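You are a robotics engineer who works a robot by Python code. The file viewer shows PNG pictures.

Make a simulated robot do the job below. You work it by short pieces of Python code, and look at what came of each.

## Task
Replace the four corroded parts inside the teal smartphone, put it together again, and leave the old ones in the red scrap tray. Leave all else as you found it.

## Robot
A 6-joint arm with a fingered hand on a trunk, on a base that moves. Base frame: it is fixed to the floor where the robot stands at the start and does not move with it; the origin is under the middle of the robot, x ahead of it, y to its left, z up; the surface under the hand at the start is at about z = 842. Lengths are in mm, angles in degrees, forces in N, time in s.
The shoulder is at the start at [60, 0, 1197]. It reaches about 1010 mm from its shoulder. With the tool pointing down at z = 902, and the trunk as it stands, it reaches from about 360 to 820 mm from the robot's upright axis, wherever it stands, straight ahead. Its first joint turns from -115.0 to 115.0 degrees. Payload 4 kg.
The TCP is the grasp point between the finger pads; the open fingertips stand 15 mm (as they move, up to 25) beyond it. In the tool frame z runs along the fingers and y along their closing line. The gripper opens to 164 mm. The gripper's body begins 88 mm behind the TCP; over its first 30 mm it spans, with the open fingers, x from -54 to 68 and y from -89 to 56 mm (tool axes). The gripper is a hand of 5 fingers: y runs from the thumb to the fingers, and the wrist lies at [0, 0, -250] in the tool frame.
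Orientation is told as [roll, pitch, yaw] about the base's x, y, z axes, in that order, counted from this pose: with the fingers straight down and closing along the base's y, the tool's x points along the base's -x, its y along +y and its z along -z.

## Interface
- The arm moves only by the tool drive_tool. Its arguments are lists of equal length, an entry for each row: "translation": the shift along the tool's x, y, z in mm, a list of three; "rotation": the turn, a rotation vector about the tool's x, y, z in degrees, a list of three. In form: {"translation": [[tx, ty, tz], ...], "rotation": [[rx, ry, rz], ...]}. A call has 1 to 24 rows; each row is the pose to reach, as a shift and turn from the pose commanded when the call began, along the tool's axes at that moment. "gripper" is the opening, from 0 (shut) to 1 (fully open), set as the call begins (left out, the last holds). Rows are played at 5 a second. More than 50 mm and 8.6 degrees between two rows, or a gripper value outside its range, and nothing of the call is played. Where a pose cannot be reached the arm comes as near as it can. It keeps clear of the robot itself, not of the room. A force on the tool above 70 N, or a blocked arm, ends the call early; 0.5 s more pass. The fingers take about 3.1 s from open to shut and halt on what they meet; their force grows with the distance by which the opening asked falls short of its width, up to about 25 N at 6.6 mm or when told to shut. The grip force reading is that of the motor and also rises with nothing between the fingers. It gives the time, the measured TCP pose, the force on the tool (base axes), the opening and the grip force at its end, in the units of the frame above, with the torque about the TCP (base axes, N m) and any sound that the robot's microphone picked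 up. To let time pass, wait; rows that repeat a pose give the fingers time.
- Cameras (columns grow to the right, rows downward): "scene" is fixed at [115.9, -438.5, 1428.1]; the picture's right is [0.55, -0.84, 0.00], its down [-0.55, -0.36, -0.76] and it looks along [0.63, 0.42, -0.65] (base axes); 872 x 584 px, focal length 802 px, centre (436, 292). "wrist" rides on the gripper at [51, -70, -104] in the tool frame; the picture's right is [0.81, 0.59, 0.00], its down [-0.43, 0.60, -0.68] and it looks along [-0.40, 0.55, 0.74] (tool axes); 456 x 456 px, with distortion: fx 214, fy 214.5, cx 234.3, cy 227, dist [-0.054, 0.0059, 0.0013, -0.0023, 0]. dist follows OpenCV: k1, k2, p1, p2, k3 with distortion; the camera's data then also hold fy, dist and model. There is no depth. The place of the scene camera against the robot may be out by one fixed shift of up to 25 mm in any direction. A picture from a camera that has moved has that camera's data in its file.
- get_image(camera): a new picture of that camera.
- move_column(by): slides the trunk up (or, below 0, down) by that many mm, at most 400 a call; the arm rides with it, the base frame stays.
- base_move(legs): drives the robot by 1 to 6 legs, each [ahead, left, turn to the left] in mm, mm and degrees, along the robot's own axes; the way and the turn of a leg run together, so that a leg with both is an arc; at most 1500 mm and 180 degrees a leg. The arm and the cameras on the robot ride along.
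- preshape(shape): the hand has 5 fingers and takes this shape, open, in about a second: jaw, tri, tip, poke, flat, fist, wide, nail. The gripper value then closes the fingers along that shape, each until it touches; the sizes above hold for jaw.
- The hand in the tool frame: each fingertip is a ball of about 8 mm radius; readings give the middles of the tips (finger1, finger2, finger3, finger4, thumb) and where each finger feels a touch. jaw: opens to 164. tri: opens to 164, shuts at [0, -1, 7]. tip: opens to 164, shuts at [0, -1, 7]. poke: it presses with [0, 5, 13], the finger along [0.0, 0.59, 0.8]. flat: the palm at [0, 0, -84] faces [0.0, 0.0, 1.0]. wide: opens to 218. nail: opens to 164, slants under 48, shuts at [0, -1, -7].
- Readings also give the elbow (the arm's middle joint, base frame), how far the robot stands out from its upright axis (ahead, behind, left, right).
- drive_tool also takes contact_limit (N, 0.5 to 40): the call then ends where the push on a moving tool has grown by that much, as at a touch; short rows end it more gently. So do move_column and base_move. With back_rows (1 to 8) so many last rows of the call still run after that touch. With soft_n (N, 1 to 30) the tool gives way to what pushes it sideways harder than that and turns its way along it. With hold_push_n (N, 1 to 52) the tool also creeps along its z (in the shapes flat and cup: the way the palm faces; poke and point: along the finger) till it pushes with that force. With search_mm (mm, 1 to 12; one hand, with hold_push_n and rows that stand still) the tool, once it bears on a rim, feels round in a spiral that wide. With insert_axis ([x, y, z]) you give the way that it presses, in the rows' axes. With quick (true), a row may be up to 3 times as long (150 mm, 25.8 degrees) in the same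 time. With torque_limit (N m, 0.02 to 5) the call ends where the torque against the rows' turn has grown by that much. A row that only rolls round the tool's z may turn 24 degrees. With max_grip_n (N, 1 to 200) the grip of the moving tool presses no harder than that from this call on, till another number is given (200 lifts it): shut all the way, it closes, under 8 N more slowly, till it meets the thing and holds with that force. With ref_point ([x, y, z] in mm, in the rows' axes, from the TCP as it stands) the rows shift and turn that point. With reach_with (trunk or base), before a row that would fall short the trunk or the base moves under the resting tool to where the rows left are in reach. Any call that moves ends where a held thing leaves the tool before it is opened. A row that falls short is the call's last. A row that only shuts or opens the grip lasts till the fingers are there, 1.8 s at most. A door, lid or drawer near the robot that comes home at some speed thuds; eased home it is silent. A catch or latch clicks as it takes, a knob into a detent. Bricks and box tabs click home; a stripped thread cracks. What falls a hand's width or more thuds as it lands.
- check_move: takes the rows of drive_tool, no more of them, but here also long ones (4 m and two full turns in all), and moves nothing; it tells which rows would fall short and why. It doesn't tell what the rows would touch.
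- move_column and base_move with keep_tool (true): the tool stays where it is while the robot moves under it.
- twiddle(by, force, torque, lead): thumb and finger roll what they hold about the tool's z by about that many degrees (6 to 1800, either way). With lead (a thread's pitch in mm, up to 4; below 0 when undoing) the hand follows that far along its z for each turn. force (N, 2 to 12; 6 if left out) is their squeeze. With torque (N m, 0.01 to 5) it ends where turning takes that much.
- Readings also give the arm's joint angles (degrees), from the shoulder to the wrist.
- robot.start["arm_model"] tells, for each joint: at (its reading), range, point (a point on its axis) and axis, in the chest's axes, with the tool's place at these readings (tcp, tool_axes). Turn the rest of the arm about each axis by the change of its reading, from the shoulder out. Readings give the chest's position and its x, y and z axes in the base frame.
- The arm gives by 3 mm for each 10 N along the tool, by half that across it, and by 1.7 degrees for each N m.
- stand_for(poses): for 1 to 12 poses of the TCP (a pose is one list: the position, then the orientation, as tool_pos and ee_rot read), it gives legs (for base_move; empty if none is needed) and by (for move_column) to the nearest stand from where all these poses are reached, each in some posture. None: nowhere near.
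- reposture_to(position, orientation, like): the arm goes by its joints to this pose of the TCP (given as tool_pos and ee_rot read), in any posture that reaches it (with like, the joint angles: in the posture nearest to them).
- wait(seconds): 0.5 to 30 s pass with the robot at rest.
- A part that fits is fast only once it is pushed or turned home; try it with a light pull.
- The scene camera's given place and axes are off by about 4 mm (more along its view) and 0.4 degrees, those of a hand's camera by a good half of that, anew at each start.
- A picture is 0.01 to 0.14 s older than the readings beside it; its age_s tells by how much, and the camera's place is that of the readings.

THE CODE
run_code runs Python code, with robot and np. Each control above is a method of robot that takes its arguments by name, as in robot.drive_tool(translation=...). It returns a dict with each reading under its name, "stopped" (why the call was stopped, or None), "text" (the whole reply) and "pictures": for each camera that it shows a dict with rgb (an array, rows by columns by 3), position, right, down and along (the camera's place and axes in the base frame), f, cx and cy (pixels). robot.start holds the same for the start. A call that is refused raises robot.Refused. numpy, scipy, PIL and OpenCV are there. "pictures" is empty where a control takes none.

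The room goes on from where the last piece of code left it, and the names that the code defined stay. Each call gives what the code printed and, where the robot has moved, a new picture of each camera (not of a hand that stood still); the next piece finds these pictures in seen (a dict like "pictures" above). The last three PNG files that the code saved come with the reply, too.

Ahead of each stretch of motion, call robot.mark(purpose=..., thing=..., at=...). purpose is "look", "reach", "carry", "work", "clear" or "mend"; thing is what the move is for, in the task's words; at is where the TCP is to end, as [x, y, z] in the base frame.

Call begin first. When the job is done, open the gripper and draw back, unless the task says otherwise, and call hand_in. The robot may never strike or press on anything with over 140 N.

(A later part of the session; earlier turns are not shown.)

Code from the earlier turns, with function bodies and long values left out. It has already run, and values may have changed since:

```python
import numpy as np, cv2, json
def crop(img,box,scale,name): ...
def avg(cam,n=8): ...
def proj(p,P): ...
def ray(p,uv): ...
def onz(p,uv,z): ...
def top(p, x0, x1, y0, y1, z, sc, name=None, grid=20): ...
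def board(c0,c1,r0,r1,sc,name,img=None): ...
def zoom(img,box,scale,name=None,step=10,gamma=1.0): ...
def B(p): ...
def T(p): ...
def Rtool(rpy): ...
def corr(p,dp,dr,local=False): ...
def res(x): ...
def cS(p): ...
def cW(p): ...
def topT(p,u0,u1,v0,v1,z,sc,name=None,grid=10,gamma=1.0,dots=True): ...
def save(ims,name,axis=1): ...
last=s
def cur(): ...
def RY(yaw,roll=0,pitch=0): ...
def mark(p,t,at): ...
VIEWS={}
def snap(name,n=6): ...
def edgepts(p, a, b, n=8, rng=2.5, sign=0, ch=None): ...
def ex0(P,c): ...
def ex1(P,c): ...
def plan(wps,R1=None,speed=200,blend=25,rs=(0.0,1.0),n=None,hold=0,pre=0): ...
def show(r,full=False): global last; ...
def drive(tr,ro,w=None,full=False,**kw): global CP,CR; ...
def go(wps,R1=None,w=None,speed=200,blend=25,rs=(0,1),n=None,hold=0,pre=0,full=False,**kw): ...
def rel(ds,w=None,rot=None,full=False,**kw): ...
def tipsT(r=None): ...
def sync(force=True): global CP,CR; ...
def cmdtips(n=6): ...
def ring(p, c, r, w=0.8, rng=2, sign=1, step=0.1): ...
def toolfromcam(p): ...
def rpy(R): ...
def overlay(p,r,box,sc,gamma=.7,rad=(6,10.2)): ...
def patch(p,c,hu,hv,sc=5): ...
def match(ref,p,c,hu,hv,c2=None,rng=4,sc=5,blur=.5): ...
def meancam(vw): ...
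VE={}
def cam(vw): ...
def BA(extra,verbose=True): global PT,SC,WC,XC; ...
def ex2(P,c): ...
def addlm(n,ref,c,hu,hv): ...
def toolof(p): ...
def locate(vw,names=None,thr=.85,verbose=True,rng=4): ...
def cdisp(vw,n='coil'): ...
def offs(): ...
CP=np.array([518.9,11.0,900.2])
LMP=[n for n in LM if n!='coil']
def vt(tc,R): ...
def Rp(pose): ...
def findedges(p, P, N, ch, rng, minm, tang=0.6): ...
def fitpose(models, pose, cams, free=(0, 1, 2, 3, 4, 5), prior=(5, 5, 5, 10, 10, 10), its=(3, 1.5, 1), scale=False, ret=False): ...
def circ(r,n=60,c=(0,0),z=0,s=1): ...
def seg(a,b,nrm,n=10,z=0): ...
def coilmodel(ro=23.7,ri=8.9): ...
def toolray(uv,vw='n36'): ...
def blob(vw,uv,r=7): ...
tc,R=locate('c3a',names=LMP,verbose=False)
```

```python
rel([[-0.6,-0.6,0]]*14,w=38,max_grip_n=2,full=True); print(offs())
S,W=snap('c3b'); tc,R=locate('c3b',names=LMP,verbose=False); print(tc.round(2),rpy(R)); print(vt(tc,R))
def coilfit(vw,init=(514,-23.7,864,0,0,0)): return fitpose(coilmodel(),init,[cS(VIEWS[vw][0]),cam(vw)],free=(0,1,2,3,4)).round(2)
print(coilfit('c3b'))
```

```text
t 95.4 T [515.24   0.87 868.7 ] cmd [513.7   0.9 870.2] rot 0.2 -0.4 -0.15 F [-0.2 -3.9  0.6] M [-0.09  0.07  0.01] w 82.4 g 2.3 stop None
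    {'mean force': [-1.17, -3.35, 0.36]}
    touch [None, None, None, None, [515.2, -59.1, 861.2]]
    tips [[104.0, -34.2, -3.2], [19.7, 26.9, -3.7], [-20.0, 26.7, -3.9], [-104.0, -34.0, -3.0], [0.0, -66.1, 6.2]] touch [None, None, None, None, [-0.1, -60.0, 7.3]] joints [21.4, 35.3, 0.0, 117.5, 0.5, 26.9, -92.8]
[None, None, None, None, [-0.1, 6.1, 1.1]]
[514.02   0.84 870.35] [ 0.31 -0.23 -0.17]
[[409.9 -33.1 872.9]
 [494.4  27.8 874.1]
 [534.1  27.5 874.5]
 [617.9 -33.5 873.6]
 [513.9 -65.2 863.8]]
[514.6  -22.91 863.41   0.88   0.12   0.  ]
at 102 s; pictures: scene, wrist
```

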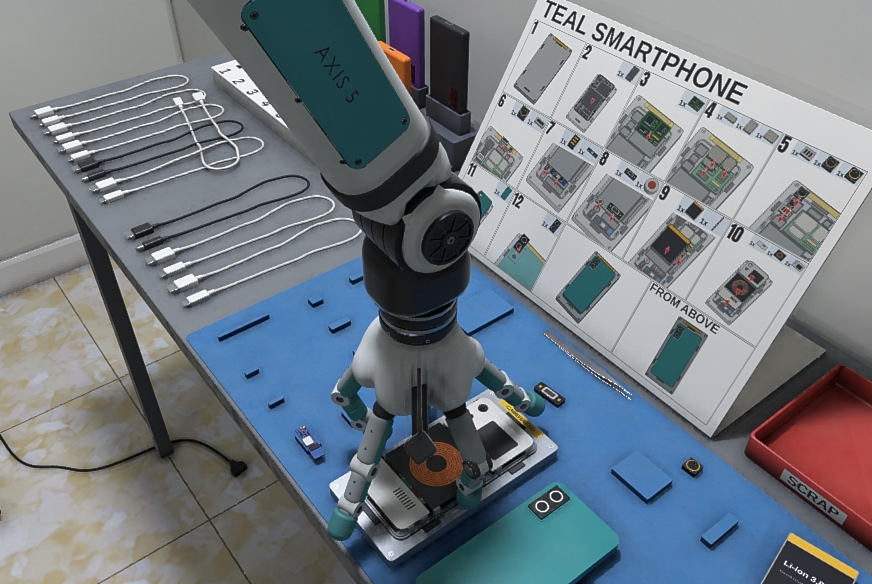

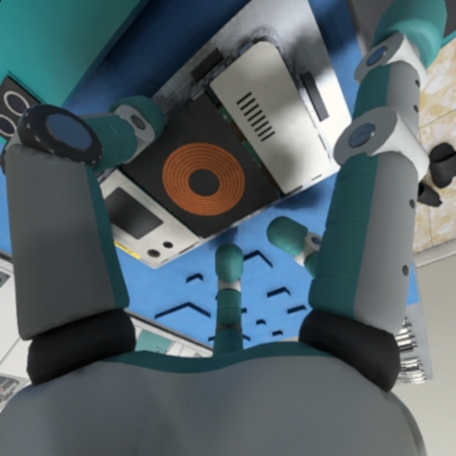

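```python
show(robot.wait(seconds=0.5),True); print(offs())
S,W=snap('c3c',3); tc,R=locate('c3c',names=LMP,verbose=False); print(tc.round(2),rpy(R)); print(vt(tc,R)); print(coilfit('c3c'))
zoom(S['rgb'],(385,430,515,535),10,'b.png',gamma=.55)
```

```text
t 104.7 T [515.24   0.87 868.7 ] cmd [513.7   0.9 870.2] rot 0.2 -0.4 -0.15 F [ 0.2 -3.1  0.3] M [-0.07  0.03  0.01] w 82.4 g 1.8 stop None
    {'mean force': [-1.51, -3.29, -0.03]}
    touch [None, None, None, None, [514.9, -59.3, 861.0]]
    tips [[104.0, -34.2, -3.2], [19.7, 26.9, -3.7], [-20.0, 26.7, -3.9], [-104.0, -34.0, -3.0], [0.0, -66.1, 6.2]] touch [None, None, None, None, [0.2, -60.2, 7.5]] joints [21.4, 35.3, 0.0, 117.5, 0.6, 26.9, -92.8]
[None, None, None, None, [0.2, 5.9, 1.3]]
[514.02   0.86 870.34] [ 0.31 -0.23 -0.16]
[[409.9 -33.1 872.9]
 [494.4  27.8 874.1]
 [534.1  27.5 874.5]
 [617.9 -33.5 873.6]
 [513.9 -65.2 863.8]]
[514.61 -22.89 863.4    0.98   0.17   0.  ]
at 108 s; pictures: scene, wrist, b.png
```

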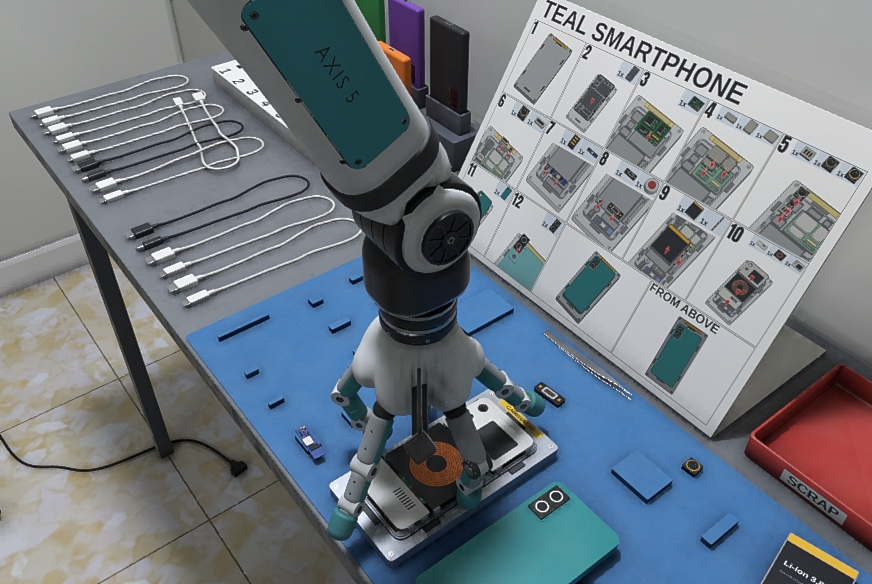

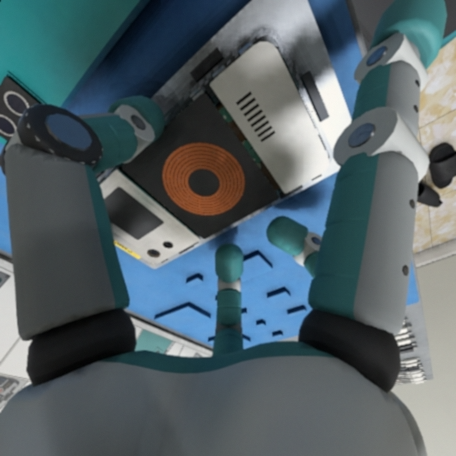

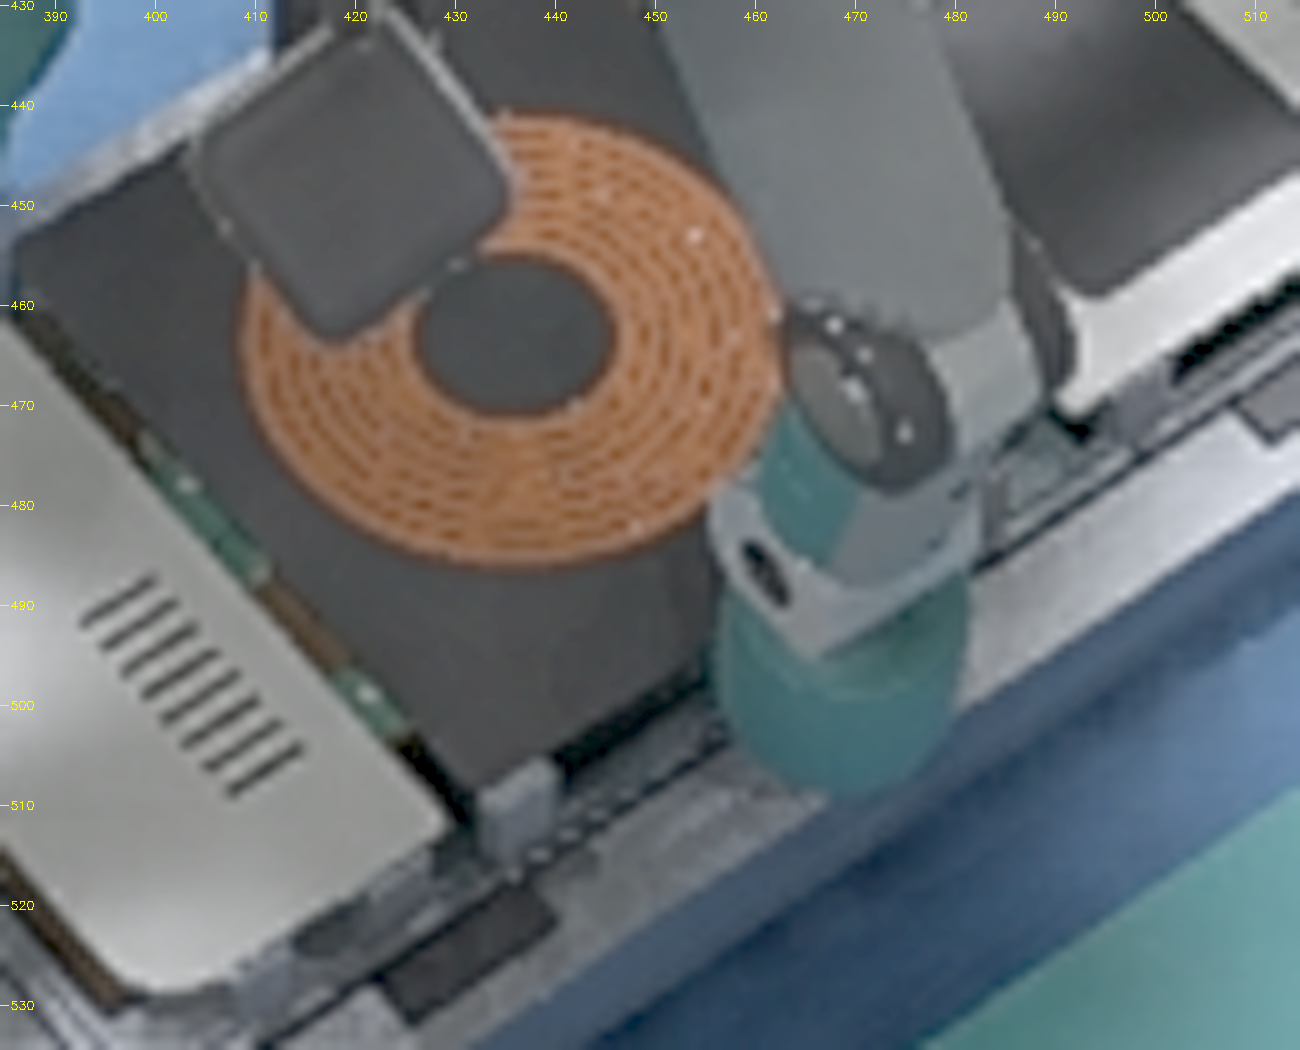

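```python
go([CP+[-0.3,-0.7,-7.0]],RY(-0.1,-5.45,0.2),n=6,contact_limit=8,full=True); print(offs())
S,W=snap('c3d',2); tc,R=locate('c3d',names=LMP,verbose=False); print(tc.round(2),rpy(R)); print(vt(tc,R)); print(coilfit('c3d'))
```

```text
t 111.8 T [513.33  -0.63 863.3 ] cmd [513.4   0.2 863.2] rot -5.5 0.0 -0.15 F [ 0.7 -2.7  1.8] M [-0.11 -0.03 -0.02] w 81.8 g 2.0 stop None
    touch [None, None, None, None, [512.6, -60.3, 861.9]]
    tips [[104.0, -34.2, -3.2], [19.7, 26.9, -3.7], [-20.0, 26.7, -3.9], [-104.0, -34.0, -3.0], [-0.2, -64.1, 6.8]] touch [None, None, None, None, [0.6, -59.3, 7.1]] joints [18.4, 36.5, 0.0, 117.1, -12.1, 26.9, -78.5]
[None, None, None, None, [0.8, 4.8, 0.3]]
[513.76   0.33 863.23] [-5.42  0.   -0.14]
[[409.7 -33.2 869.7]
 [494.1  27.5 864.4]
 [533.8  27.2 864.6]
 [617.7 -33.5 869.4]
 [513.8 -64.1 862.5]]
[514.77 -22.84 863.18   0.78  -0.01   0.  ]
at 114 s; pictures: scene, wrist
```

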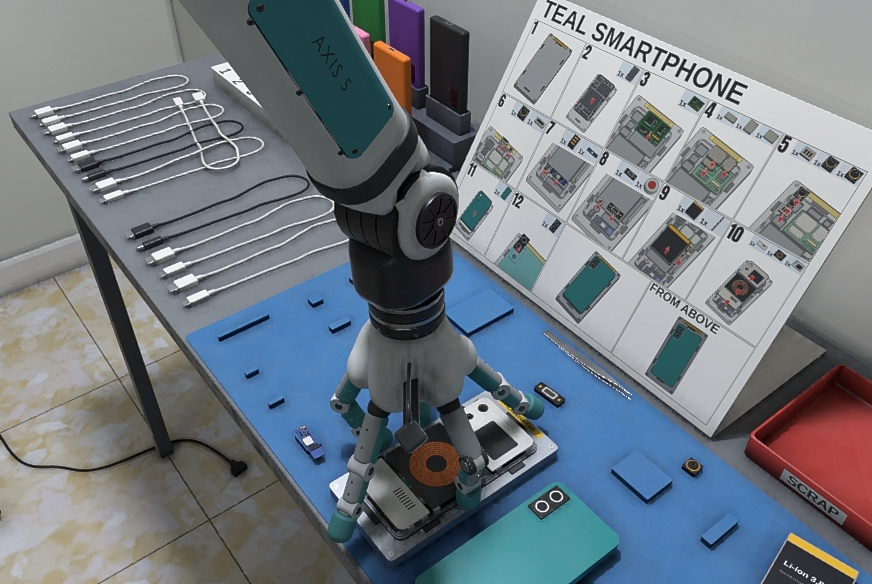

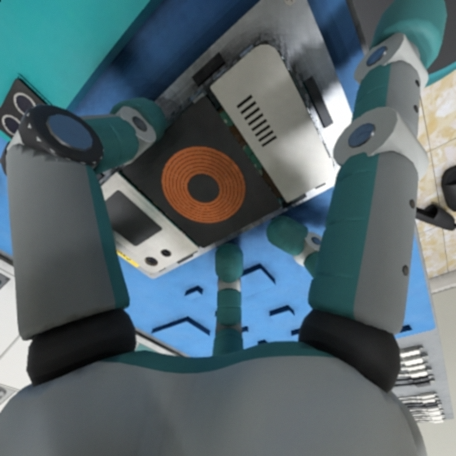

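```python
for vw in ['c3a','c3b','c3d']: print(vw,fitpose(coilmodel(),(514.5,-23.2,863.65,1,0,0),[cS(VIEWS[vw][0])],free=(0,1)).round(2))
rel([[0,-0.5,0]]+[[0,-1,0]]*8,w=0,max_grip_n=5,full=True); print(offs())
S,W=snap('c3e',2); tc,R=locate('c3e',names=LMP,verbose=False); print(tc.round(2),rpy(R)); print(vt(tc,R)); print(coilfit('c3e'))
```

```text
c3a [514.5  -23.07 863.65   1.     0.     0.  ]
c3b [514.51 -23.02 863.65   1.     0.     0.  ]
c3d [514.58 -23.14 863.65   1.     0.     0.  ]
t 123.1 T [513.58  -1.08 863.  ] cmd [513.4  -0.8 863.2] rot -5.5 -0.1 -0.15 F [-0.  -5.5  2.6] M [-0.14 -0.07  0.03] w 80.2 g 4.7 stop None
    {'mean force': [-1.01, -4.72, 2.58]}
    touch [None, None, None, [607.7, -32.3, 855.7], [513.5, -59.4, 861.7]]
    tips [[93.3, -29.8, 3.4], [17.8, 25.0, -5.4], [-17.5, 25.5, -5.7], [-94.8, -30.0, 1.7], [0.0, -62.5, 5.7]] touch [None, None, None, [-94.2, -30.1, 10.4], [-0.1, -57.9, 6.9]] joints [18.5, 36.4, 0.0, 117.3, -12.3, 26.7, -78.5]
[None, None, None, [0.6, -0.1, 8.7], [-0.1, 4.6, 1.2]]
[513.44  -1.05 863.55] [-5.46 -0.09 -0.13]
[[420.1 -30.8 862.9]
 [495.7  24.4 866.5]
 [531.   24.8 866.8]
 [608.2 -31.3 864.9]
 [513.3 -63.8 863.8]]
[514.63 -22.85 863.35   0.83   0.12   0.  ]
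at 126 s; pictures: scene, wrist
```

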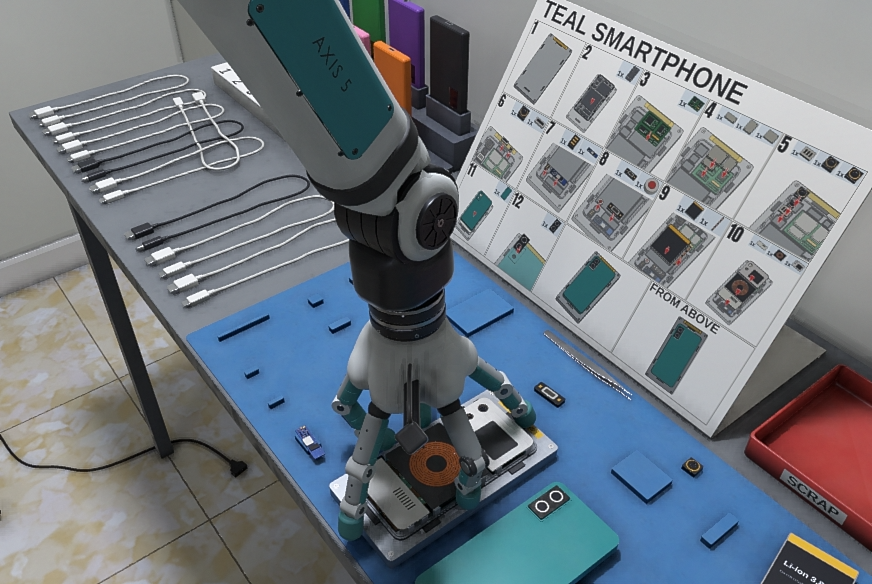

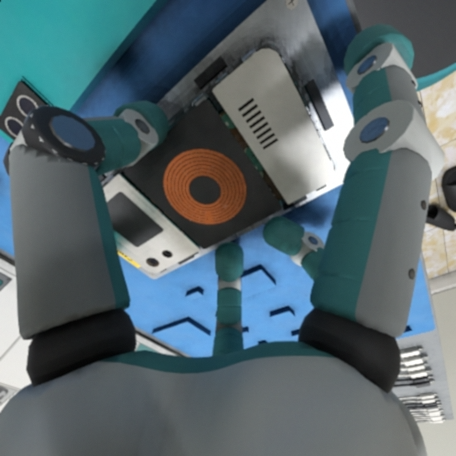

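```python
rel([[0,-0.6*k,0] for k in range(1,10)]+[[0,-5.4,0]]*3,full=True); print(offs())
S,W=snap('c3f',2); tc,R=locate('c3f',names=LMP,verbose=False); print(tc.round(2),rpy(R)); print(vt(tc,R)); print(coilfit('c3f'))
```

```text
t 130.0 T [514.7   -5.87 864.1 ] cmd [513.4  -6.2 863.2] rot -5.4 -0.1 -0.15 F [ 0.1 -1.5  2.7] M [-0.12 -0.01  0.03] w 85.2 g 5.1 stop None
    {'mean force': [-0.69, -1.34, 3.04]}
    touch [None, [498.3, 11.6, 865.6], [530.7, 10.8, 864.4], [608.3, -35.9, 856.6], [514.7, -59.7, 859.5]]
    tips [[93.3, -29.8, 3.4], [15.9, 22.8, -9.0], [-16.1, 23.3, -7.7], [-94.2, -30.1, 3.0], [0.3, -58.6, 6.5]] touch [None, [16.4, 17.2, -3.2], [-16.0, 16.6, -1.8], [-93.7, -28.9, 10.4], [-0.1, -53.2, 9.6]] joints [19.2, 36.4, 0.0, 117.2, -12.1, 26.8, -79.3]
[None, [0.5, -5.6, 5.8], [0.1, -6.7, 5.9], [0.5, 1.2, 7.4], [-0.4, 5.4, 3.1]]
[513.78  -5.71 863.93] [-5.31 -0.04 -0.06]
[[420.5 -35.6 863.2]
 [497.9  17.8 870.8]
 [529.9  18.2 869.5]
 [608.  -36.1 863.8]
 [513.4 -64.7 862.9]]
[514.78 -22.86 863.21   0.98   0.17   0.  ]
at 130 s; pictures: scene, wrist
```

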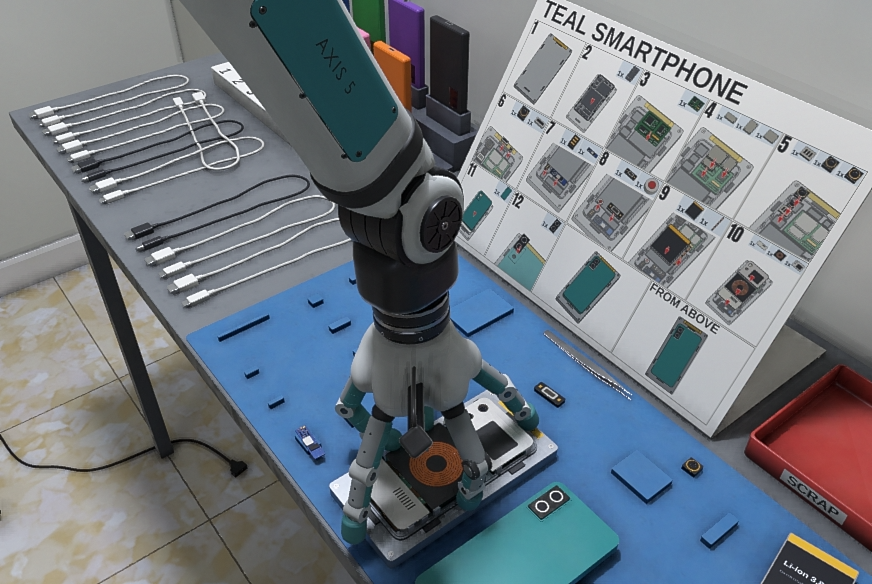

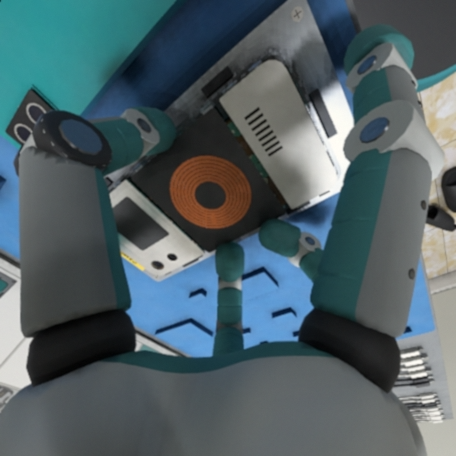

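```python
mark('work','charging coil',[513.5,-7,867])
go([CP+[0,-0.8,3.0]],RY(-0.1,-2.6,0.2),n=7,contact_limit=14,full=True); print(offs())
S,W=snap('c3g',2); tc,R=locate('c3g',names=LMP,verbose=False); print(tc.round(2),rpy(R)); print(vt(tc,R)); print(coilfit('c3g',(514.5,-23.7,865,2,0,0)))
```

```text
t 131.8 T [513.89  -6.89 866.1 ] cmd [513.4  -7.  866.2] rot -2.9 0.2 -0.15 F [-0.5 -3.2  1.7] M [-0.2  -0.03  0.01] w 84.8 g 4.5 stop None
    {'heard': 'pop'}
    touch [None, [496.7, 11.6, 867.3], [530.9, 10.4, 867.3], None, [514.0, -61.5, 859.5]]
    tips [[93.3, -29.8, 3.4], [17.0, 22.9, -8.1], [-16.1, 23.3, -7.7], [-94.2, -30.1, 3.0], [0.1, -56.7, 5.5]] touch [None, [17.2, 18.4, -2.1], [-17.0, 17.3, -2.1], None, [-0.3, -54.2, 9.4]] joints [20.6, 36.0, 0.0, 117.1, -6.4, 27.1, -85.8]
[None, [0.2, -4.5, 6.0], [-0.9, -6.0, 5.6], None, [-0.4, 2.5, 3.9]]
[513.49  -6.9  866.25] [-2.8  0.1 -0. ]
[[420.2 -36.8 864.5]
 [496.5  16.4 873.2]
 [529.6  16.7 872.8]
 [607.7 -37.1 864.6]
 [513.4 -63.8 863.5]]
[513.51 -23.34 865.88   0.22   0.34   0.  ]
at 132 s; pictures: scene, wrist
```

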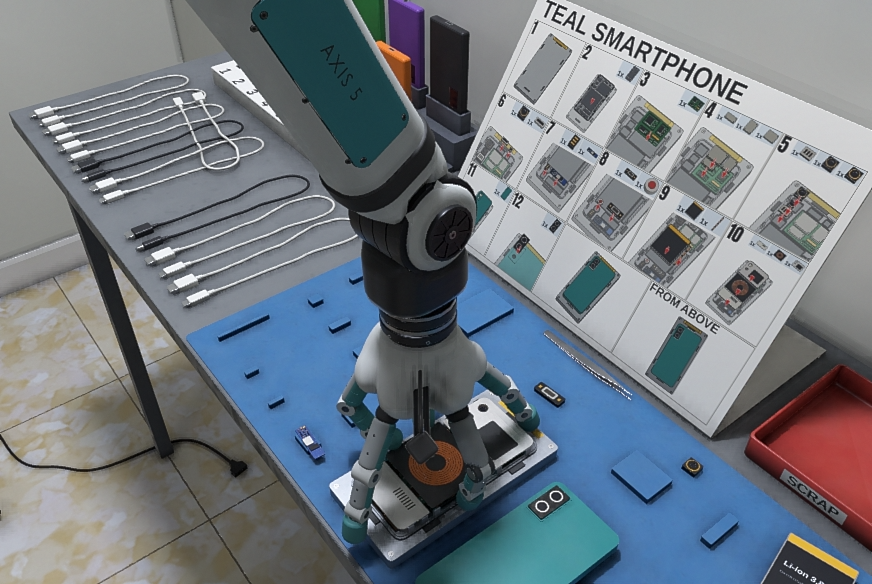

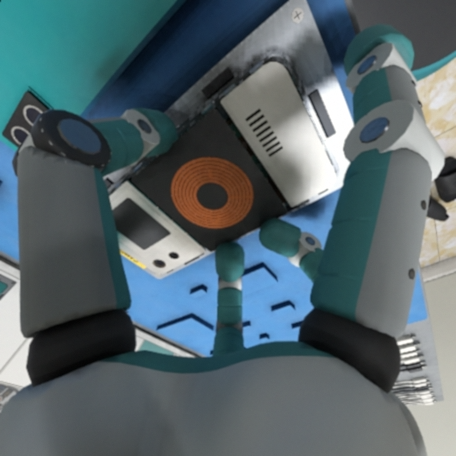

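```python
rel([[0,-0.7*k,0.1*k] for k in range(1,6)]+[[0,-3.5,0.5]]*2,full=True); print(offs())
S,W=snap('c3h',2); tc,R=locate('c3h',names=LMP,verbose=False); print(tc.round(2),rpy(R)); print(vt(tc,R)); print(coilfit('c3h',(513.5,-26,866,0,0,0)))
```

```text
t 133.2 T [514.23 -10.05 866.8 ] cmd [513.4 -10.5 866.7] rot -2.8 0.2 -0.05 F [-1.  -1.   0.1] M [-0.05 -0.02  0.01] w 85.0 g 5.3 stop None
    {'mean force': [-0.44, -0.41, 1.06]}
    touch [None, [497.3, 8.5, 868.0], [530.8, 9.4, 867.6], None, [514.0, -62.5, 865.5]]
    tips [[93.3, -29.8, 3.4], [16.0, 23.2, -7.8], [-16.1, 23.3, -7.7], [-94.2, -30.1, 3.0], [0.2, -54.7, 6.1]] touch [None, [17.0, 18.5, -2.0], [-16.5, 19.4, -1.8], None, [0.2, -52.3, 3.9]] joints [21.1, 36.0, 0.0, 117.1, -6.2, 27.1, -86.6]
[None, [1.0, -4.7, 5.8], [-0.4, -3.9, 5.9], None, [0.0, 2.4, -2.2]]
[513.43  -9.83 866.64] [-2.72  0.18 -0.07]
[[420.1 -39.6 864.9]
 [497.5  13.7 873.4]
 [529.6  13.8 873.2]
 [607.6 -40.1 864.8]
 [513.1 -64.8 863.1]]
[513.61 -25.79 868.39  -3.2    0.5    0.  ]
at 133 s; pictures: scene, wrist
```

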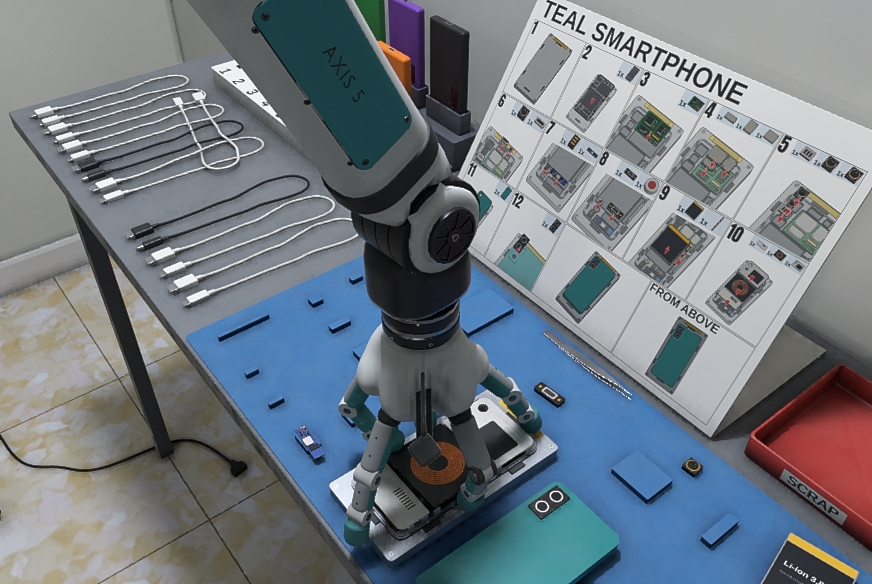

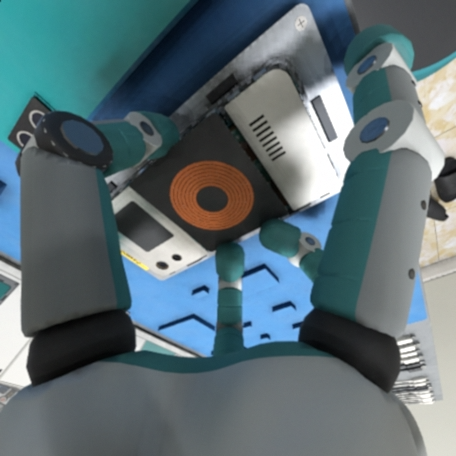

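```python
mark('carry','charging coil',[553,236,856])
rel([[0,0,z] for z in (1.5,4,8,13,18,21)],full=True); print(offs())
S,W=snap('c3i',2); tc,R=locate('c3i',names=LMP,verbose=False); po=coilfit('c3i',(513.5,-26,889,-3,0,0)); print(tc.round(2),rpy(R),po,(po[:3]-tc).round(2))
```

```text
t 134.7 T [512.23  -9.15 887.1 ] cmd [513.4 -10.5 887.7] rot -2.7 0.2 -0.05 F [-1.4  0.3 -0.6] M [ 0.   -0.01 -0.04] w 86.6 g 4.7 stop None
    touch [None, [495.3, 9.2, 887.6], [530.2, 10.1, 888.2], None, [512.2, -60.5, 894.7]]
    tips [[93.3, -29.8, 3.4], [16.0, 23.2, -7.8], [-16.1, 23.3, -7.7], [-94.2, -30.1, 3.0], [0.6, -53.6, 6.4]] touch [None, [17.0, 18.3, -1.3], [-17.9, 19.2, -2.1], None, [0.0, -51.7, -5.2]] joints [21.2, 33.0, 0.0, 117.8, -5.6, 29.4, -87.4]
[None, [1.0, -4.9, 6.5], [-1.8, -4.1, 5.6], None, [-0.6, 1.9, -11.6]]
[512.98 -10.41 887.7 ] [-2.77  0.19 -0.02] [513.25 -26.25 890.88  -5.7    0.36   0.  ] [  0.27 -15.84   3.18]
at 135 s; pictures: scene, wrist
```

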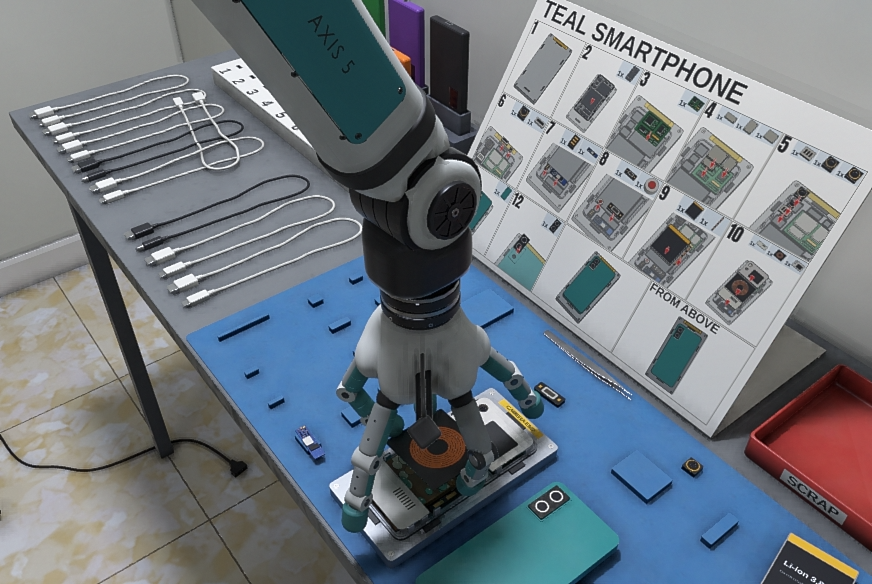

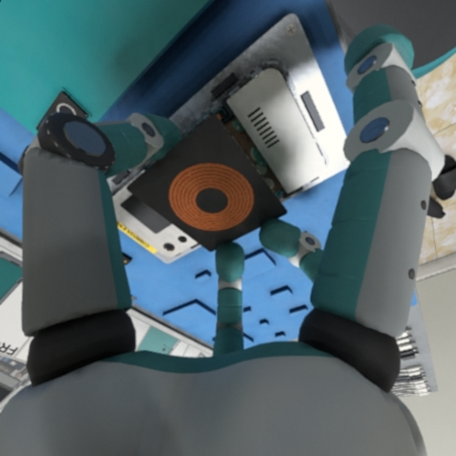

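```python
go([[520,20,893],[553,236,890],[553,236,864]],RY(0,-3,0.1),speed=190,max_grip_n=3,full=True); print(offs())
if last['stopped'] is None:
    go([[553,236,850]],speed=15,contact_limit=2.5,full=True); print(offs()); print(tipsT())
S,W=snap('c3j',2); VE['c3j']=np.zeros(6)
print(coilfit('c3j',(*(cur()+[0.3,-15.8,4.5]),-8,0,0)))
```

```text
t 137.8 T [553.02 237.57 864.1 ] cmd [553. 236. 864.] rot -2.8 0.2 -0.05 F [ 0.3  0.  -0.6] M [-0.02  0.    0.01] w 85.8 g 3.3 stop None
    touch [None, [534.5, 255.7, 865.3], [570.9, 255.9, 865.5], None, [553.2, 185.9, 871.7]]
    tips [[101.7, -32.7, -2.6], [17.3, 23.1, -7.9], [-17.4, 23.0, -7.8], [-100.9, -33.0, -1.8], [-0.3, -55.6, 5.7]] touch [None, [18.5, 18.0, -2.0], [-17.9, 18.3, -2.4], None, [-0.2, -52.0, -5.1]] joints [-5.8, 45.0, 0.0, 99.0, -4.0, 37.3, -62.0]
[None, [1.2, -5.1, 5.9], [-0.5, -4.7, 5.4], None, [0.1, 3.6, -10.8]]
t 139.7 T [552.91 236.05 854.5 ] cmd [552.9  236.03 853.99] rot -3.4 -0.2 0.05 F [0.1 0.1 1.7] M [-0.1   0.02 -0.03] w 86.5 g 2.4 stop stopped in row 7: the force on the tool changed by as much as was asked; the commanded pose now lies on the row's line, as far along as the tool got
    {'stopped in row 7': "the force on the tool changed by as much as was asked; the commanded pose now lies on the row's line, as far along as the tool got"}
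    touch [None, [535.1, 253.8, 855.7], [571.1, 254.1, 855.8], None, [552.1, 178.0, 846.0]]
    tips [[101.7, -32.7, -2.6], [17.3, 23.1, -7.9], [-17.4, 23.0, -7.8], [-100.9, -33.0, -1.8], [-0.3, -55.6, 5.7]] touch [None, [17.8, 17.7, -2.3], [-18.2, 17.9, -2.3], None, [0.9, -57.4, 11.9]] joints [-6.0, 46.1, 0.0, 98.9, -5.1, 36.3, -60.8]
[None, [0.5, -5.4, 5.6], [-0.8, -5.1, 5.5], None, [1.2, -1.8, 6.2]]
[[451.2 203.5 858.7]
 [535.6 259.6 861. ]
 [570.3 259.5 861. ]
 [653.8 203.3 858.6]
 [553.3 180.2 852.1]]
[553.66 219.72 857.29  -5.83  -0.25   0.  ]
at 140 s; pictures: scene, wrist
```

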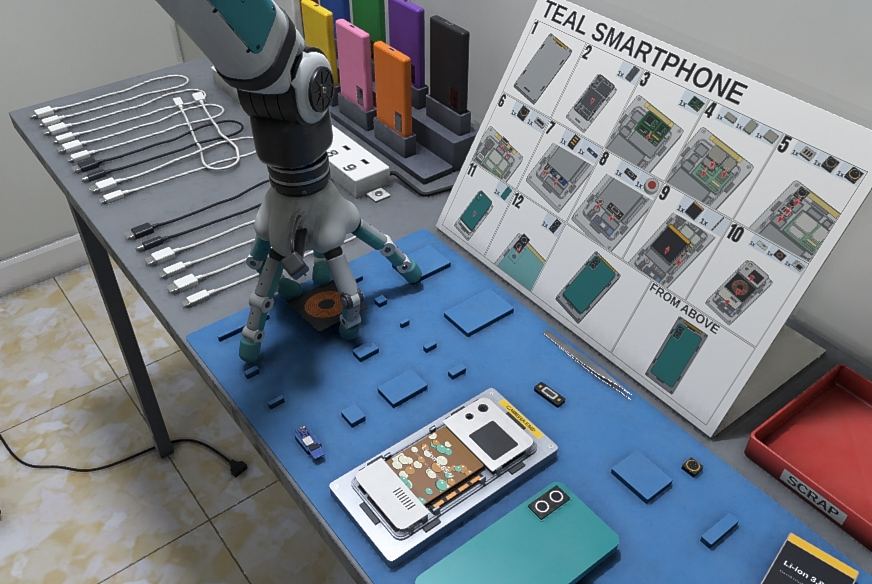

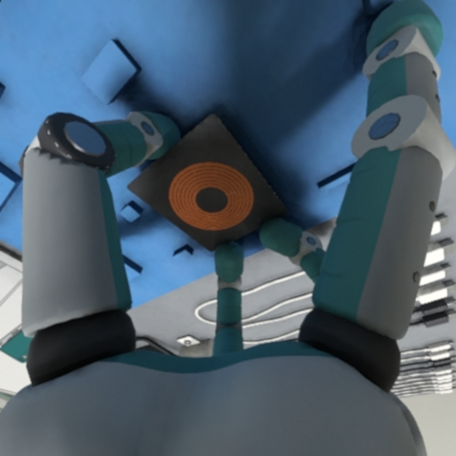

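```python
sync()
mark('clear','charging coil',[553,236,885])
rel([[0,0,0.5],[0,-0.3,2.4],[0,-0.6,4.8],[0,-0.8,5.4],[0,-0.8,5.4],[0,-0.8,5.4],[0,-0.8,5.4],[0,-0.8,5.4]],rot=[[0.2,0,0],[1.8,0,0],[3.6,0,0],[4,0,0],[4,0,0],[4,0,0],[4,0,0],[4,0,0]],w=114,max_grip_n=200,full=True)
S,W=snap('c3k',3); VE['c3k']=np.zeros(6)
print(coilfit('c3k',(553.5,220,849,0,0,0)))
save([topT(S,440,605,-75,25,862.5,7,gamma=.8),topT(cam('c3k'),470,635,170,270,849,7,gamma=.7)],'a.png')
```

```text
t 141.3 T [553.36 235.04 857.8 ] cmd [552.9  235.23 859.39] rot 0.7 -0.2 -0.25 F [-0.6  0.5 -0.4] M [ 0.03 -0.01  0.03] w 113.7 g 0.1 stop None
    {'mean force': [0.21, -0.12, 0.06]}
    tips [[113.3, -36.6, -11.4], [38.3, 52.1, 6.0], [-38.6, 52.8, 6.6], [-111.6, -36.3, -10.1], [-0.1, -65.0, 7.0]] touch None joints [-4.2, 44.7, 0.0, 100.6, 1.1, 34.2, -67.6]
[553.71 225.44 847.6    0.64  -0.3    0.  ]
at 141 s; pictures: scene, wrist, a.png
```

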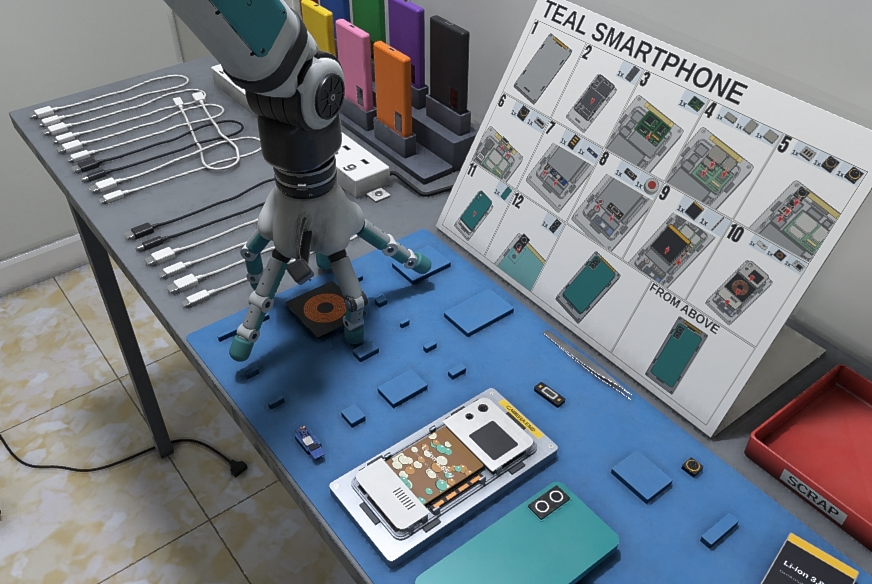

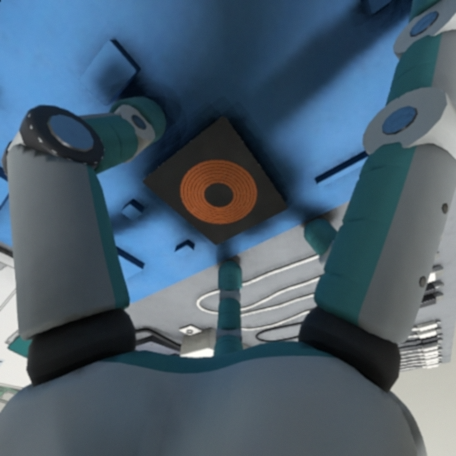

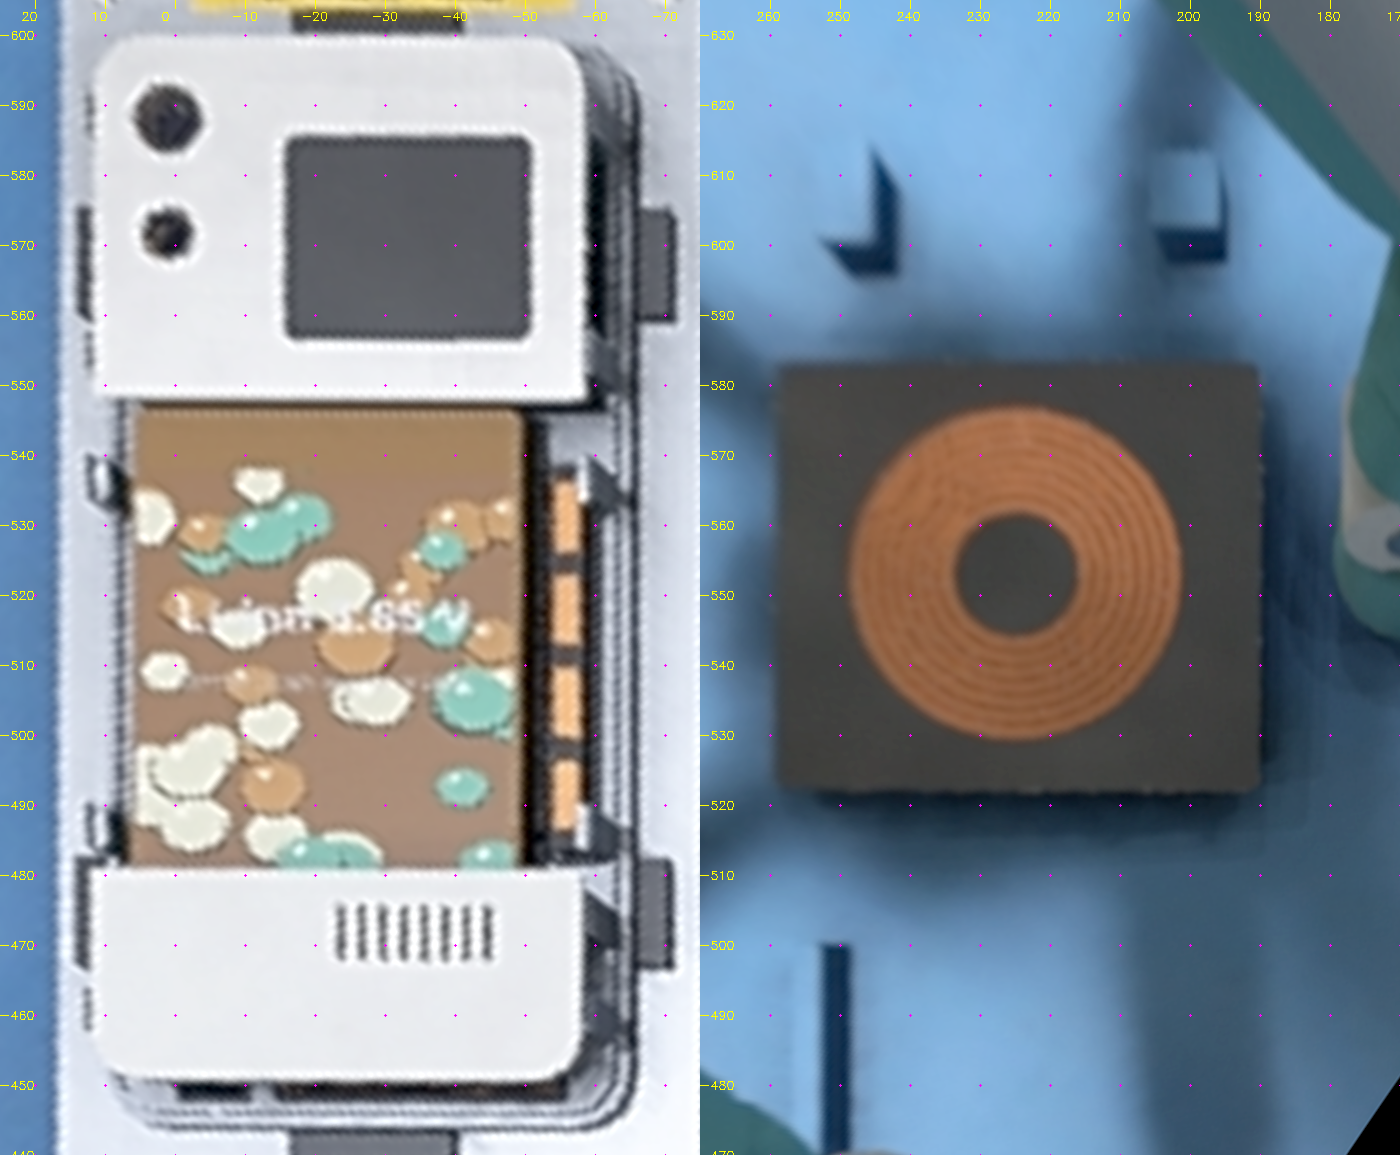

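```python
CP=np.array([553.2,235.1,858.8]); CR=RY(-0.1,0.65,-0.15)
mark('reach','bottom plate inside the phone',[469.6,-24,864])
go([[553,235,900],[520,110,905]],RY(-35),speed=200,rs=(0.3,1.0),blend=30)
go([[469.6,-24,900],[469.6,-24,878]],RY(-90,0,-1.5),w=39,speed=150,rs=(0,0.9),full=True)
S,W=snap('b0')
LMQ=['grill','h1','h2','padNL','padNR','clampN','sBR','spk','padA','padB','padD','padE']
tc,R=locate('b0',names=LMQ,rng=6); print(vt(tc,R))
save([topT(S,430,605,-75,25,863.6,7,gamma=.8),topT(cam('b0'),430,605,-75,25,863.6,7,gamma=.8)],'a.png')
```

```text
t 143.5 T [521.76 112.75 903.8 ] cmd [520. 110. 905.] rot 0.4 0.5 -34.65 F [-1.3  0.9  0.2] M [ 0.01 -0.01  0.04] w 113.7 g 0.1 stop None
t 146.8 T [470.87 -23.56 876.8 ] cmd [469.6 -24.  878. ] rot 1.3 0.4 -89.75 F [ 0.1  0.6 -0.6] M [-0.02 -0.03  0.  ] w 38.3 g 0.0 stop None
    tips [[113.3, -36.6, -11.4], [15.8, 22.2, -7.9], [-15.6, 22.1, -7.3], [-113.1, -36.6, -10.4], [-0.9, -26.9, -6.8]] touch None joints [25.2, 30.3, 0.0, 126.0, 1.5, 22.5, -8.0]
b0 tool [471.2  -21.61 877.3 ] [  1.33   0.5  -89.57] corr [ 0.54  1.13 -0.22  0.03  0.08 -0.02] [('padNR', 0.98, [0.2, -0.1])]
[[ 433.5   91.3  888.8]
 [ 493.1   -5.7  885.9]
 [ 493.2  -37.1  885. ]
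 [ 435.2 -135.1  885.9]
 [ 444.2  -22.8  883.5]]
at 147 s; pictures: scene, wrist, a.png
```

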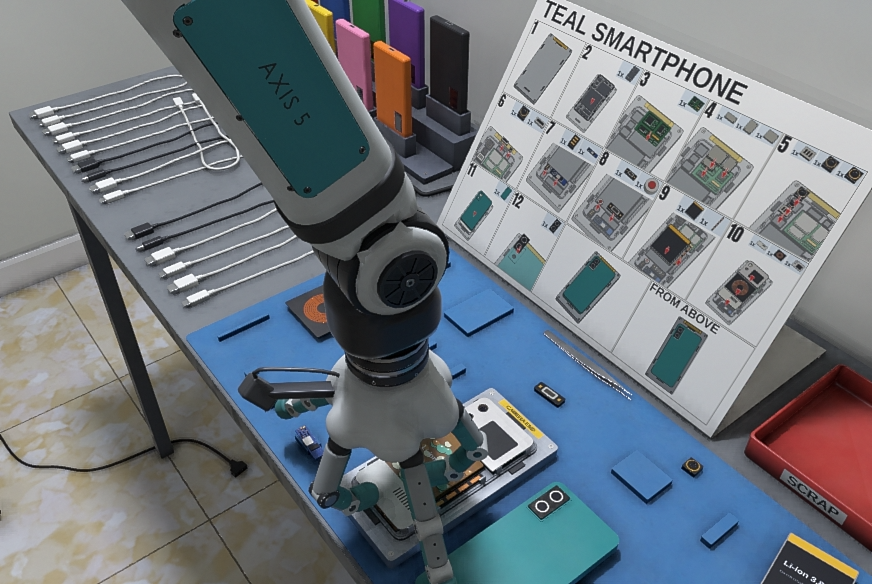

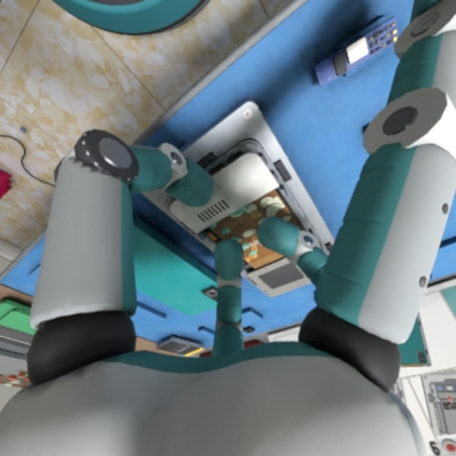

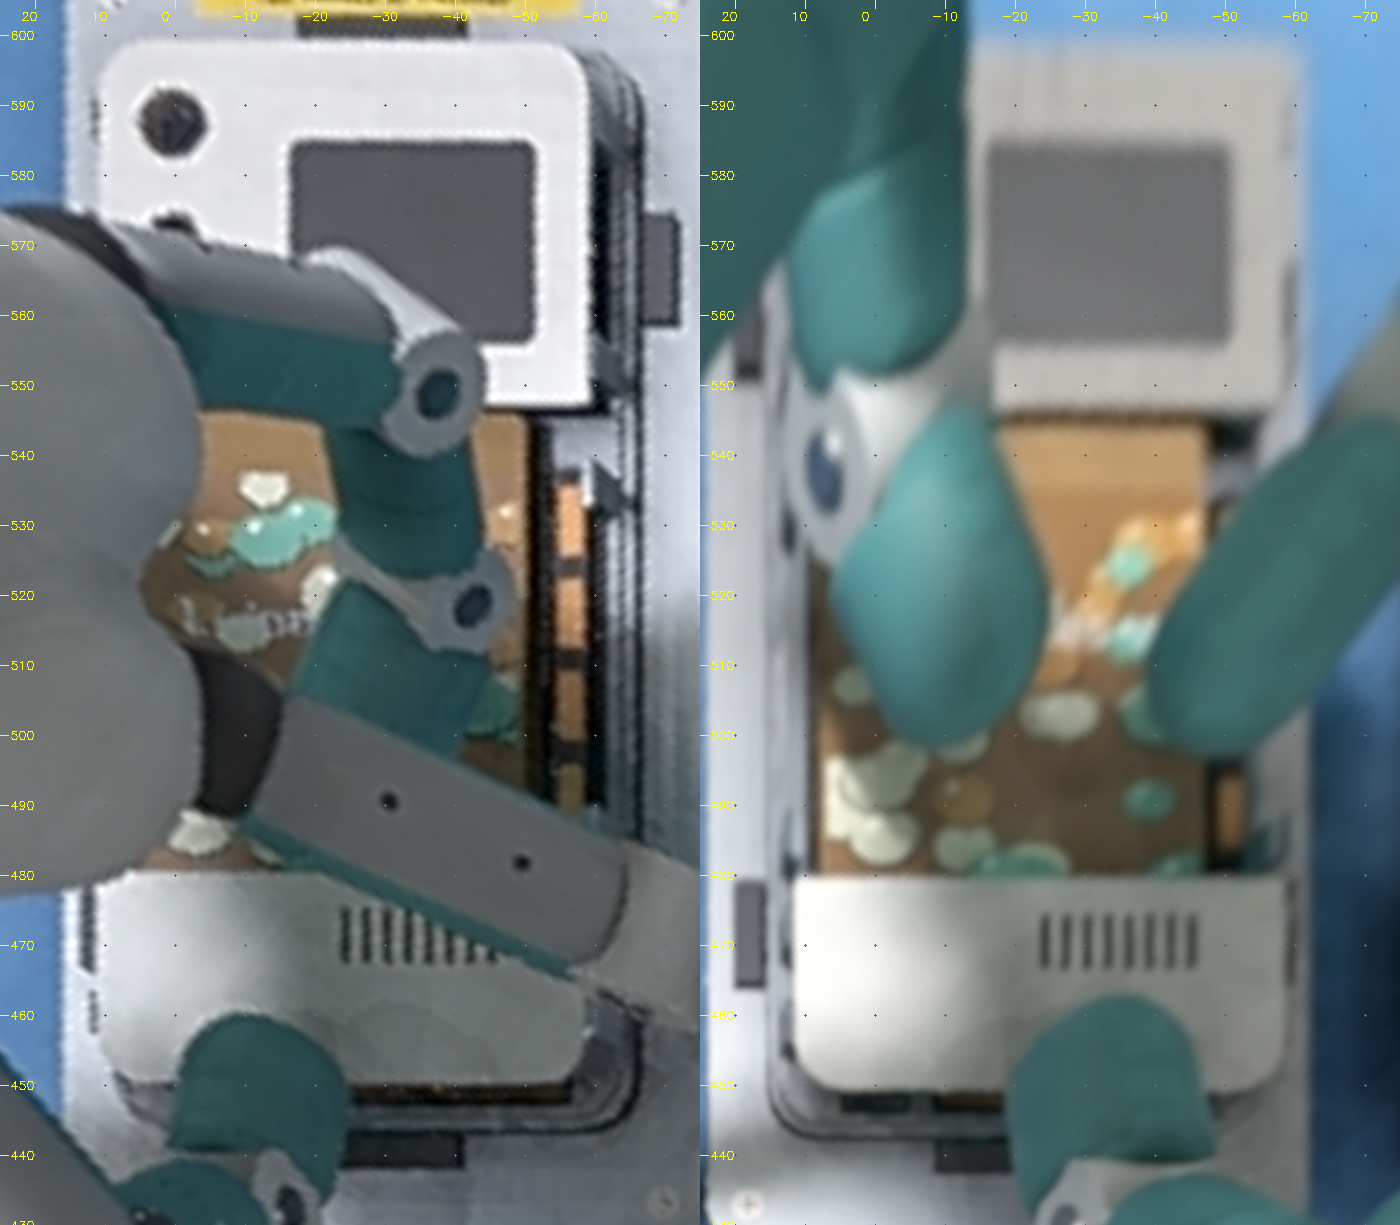

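```python
Wb=cam('b0'); Sx=cS(VIEWS['c3k'][0])
# features seen by scene (c3k) and wrist (b0)
FE2={'grill':((470.9,-35.2,863.7),6.5,14),'padNR':((557,-50.8,863.6),4,4),'padFR':((585,-50.8,863.6),4,4),'blob1':((492.5,-41.3,862.5),4,5),'blob2':((504.5,-28.5,862.5),4.5,7),'sBL':((436.4,16.25,853.9),4,4),'wsq':((443.2,74.9,852.3),8,12)}
for n,(c,hu,hv) in FE2.items():
    q,m=match(Sx,Wb,c,hu,hv,rng=5); print(n,(q-c).round(2),round(m,2))
zoom(VIEWS['b0'][1]['rgb'],(160,85,340,305),5.5,'a.png',gamma=.9)
zoom(VIEWS['b0'][1]['rgb'],(300,5,410,95),9,'b.png',gamma=.9)
```

```text
grill [-1.01  0.12  0.  ] 0.91
padNR [-0.46  0.43  0.  ] 0.98
padFR [-0.21  0.47  0.  ] 0.97
blob1 [-0.96  1.56  0.  ] 0.95
blob2 [-0.76  0.82  0.  ] 0.93
sBL [-1.28  0.6   0.  ] 0.57
wsq [-0.94  0.93  0.  ] 0.9
at 147 s; pictures: a.png, b.png
```

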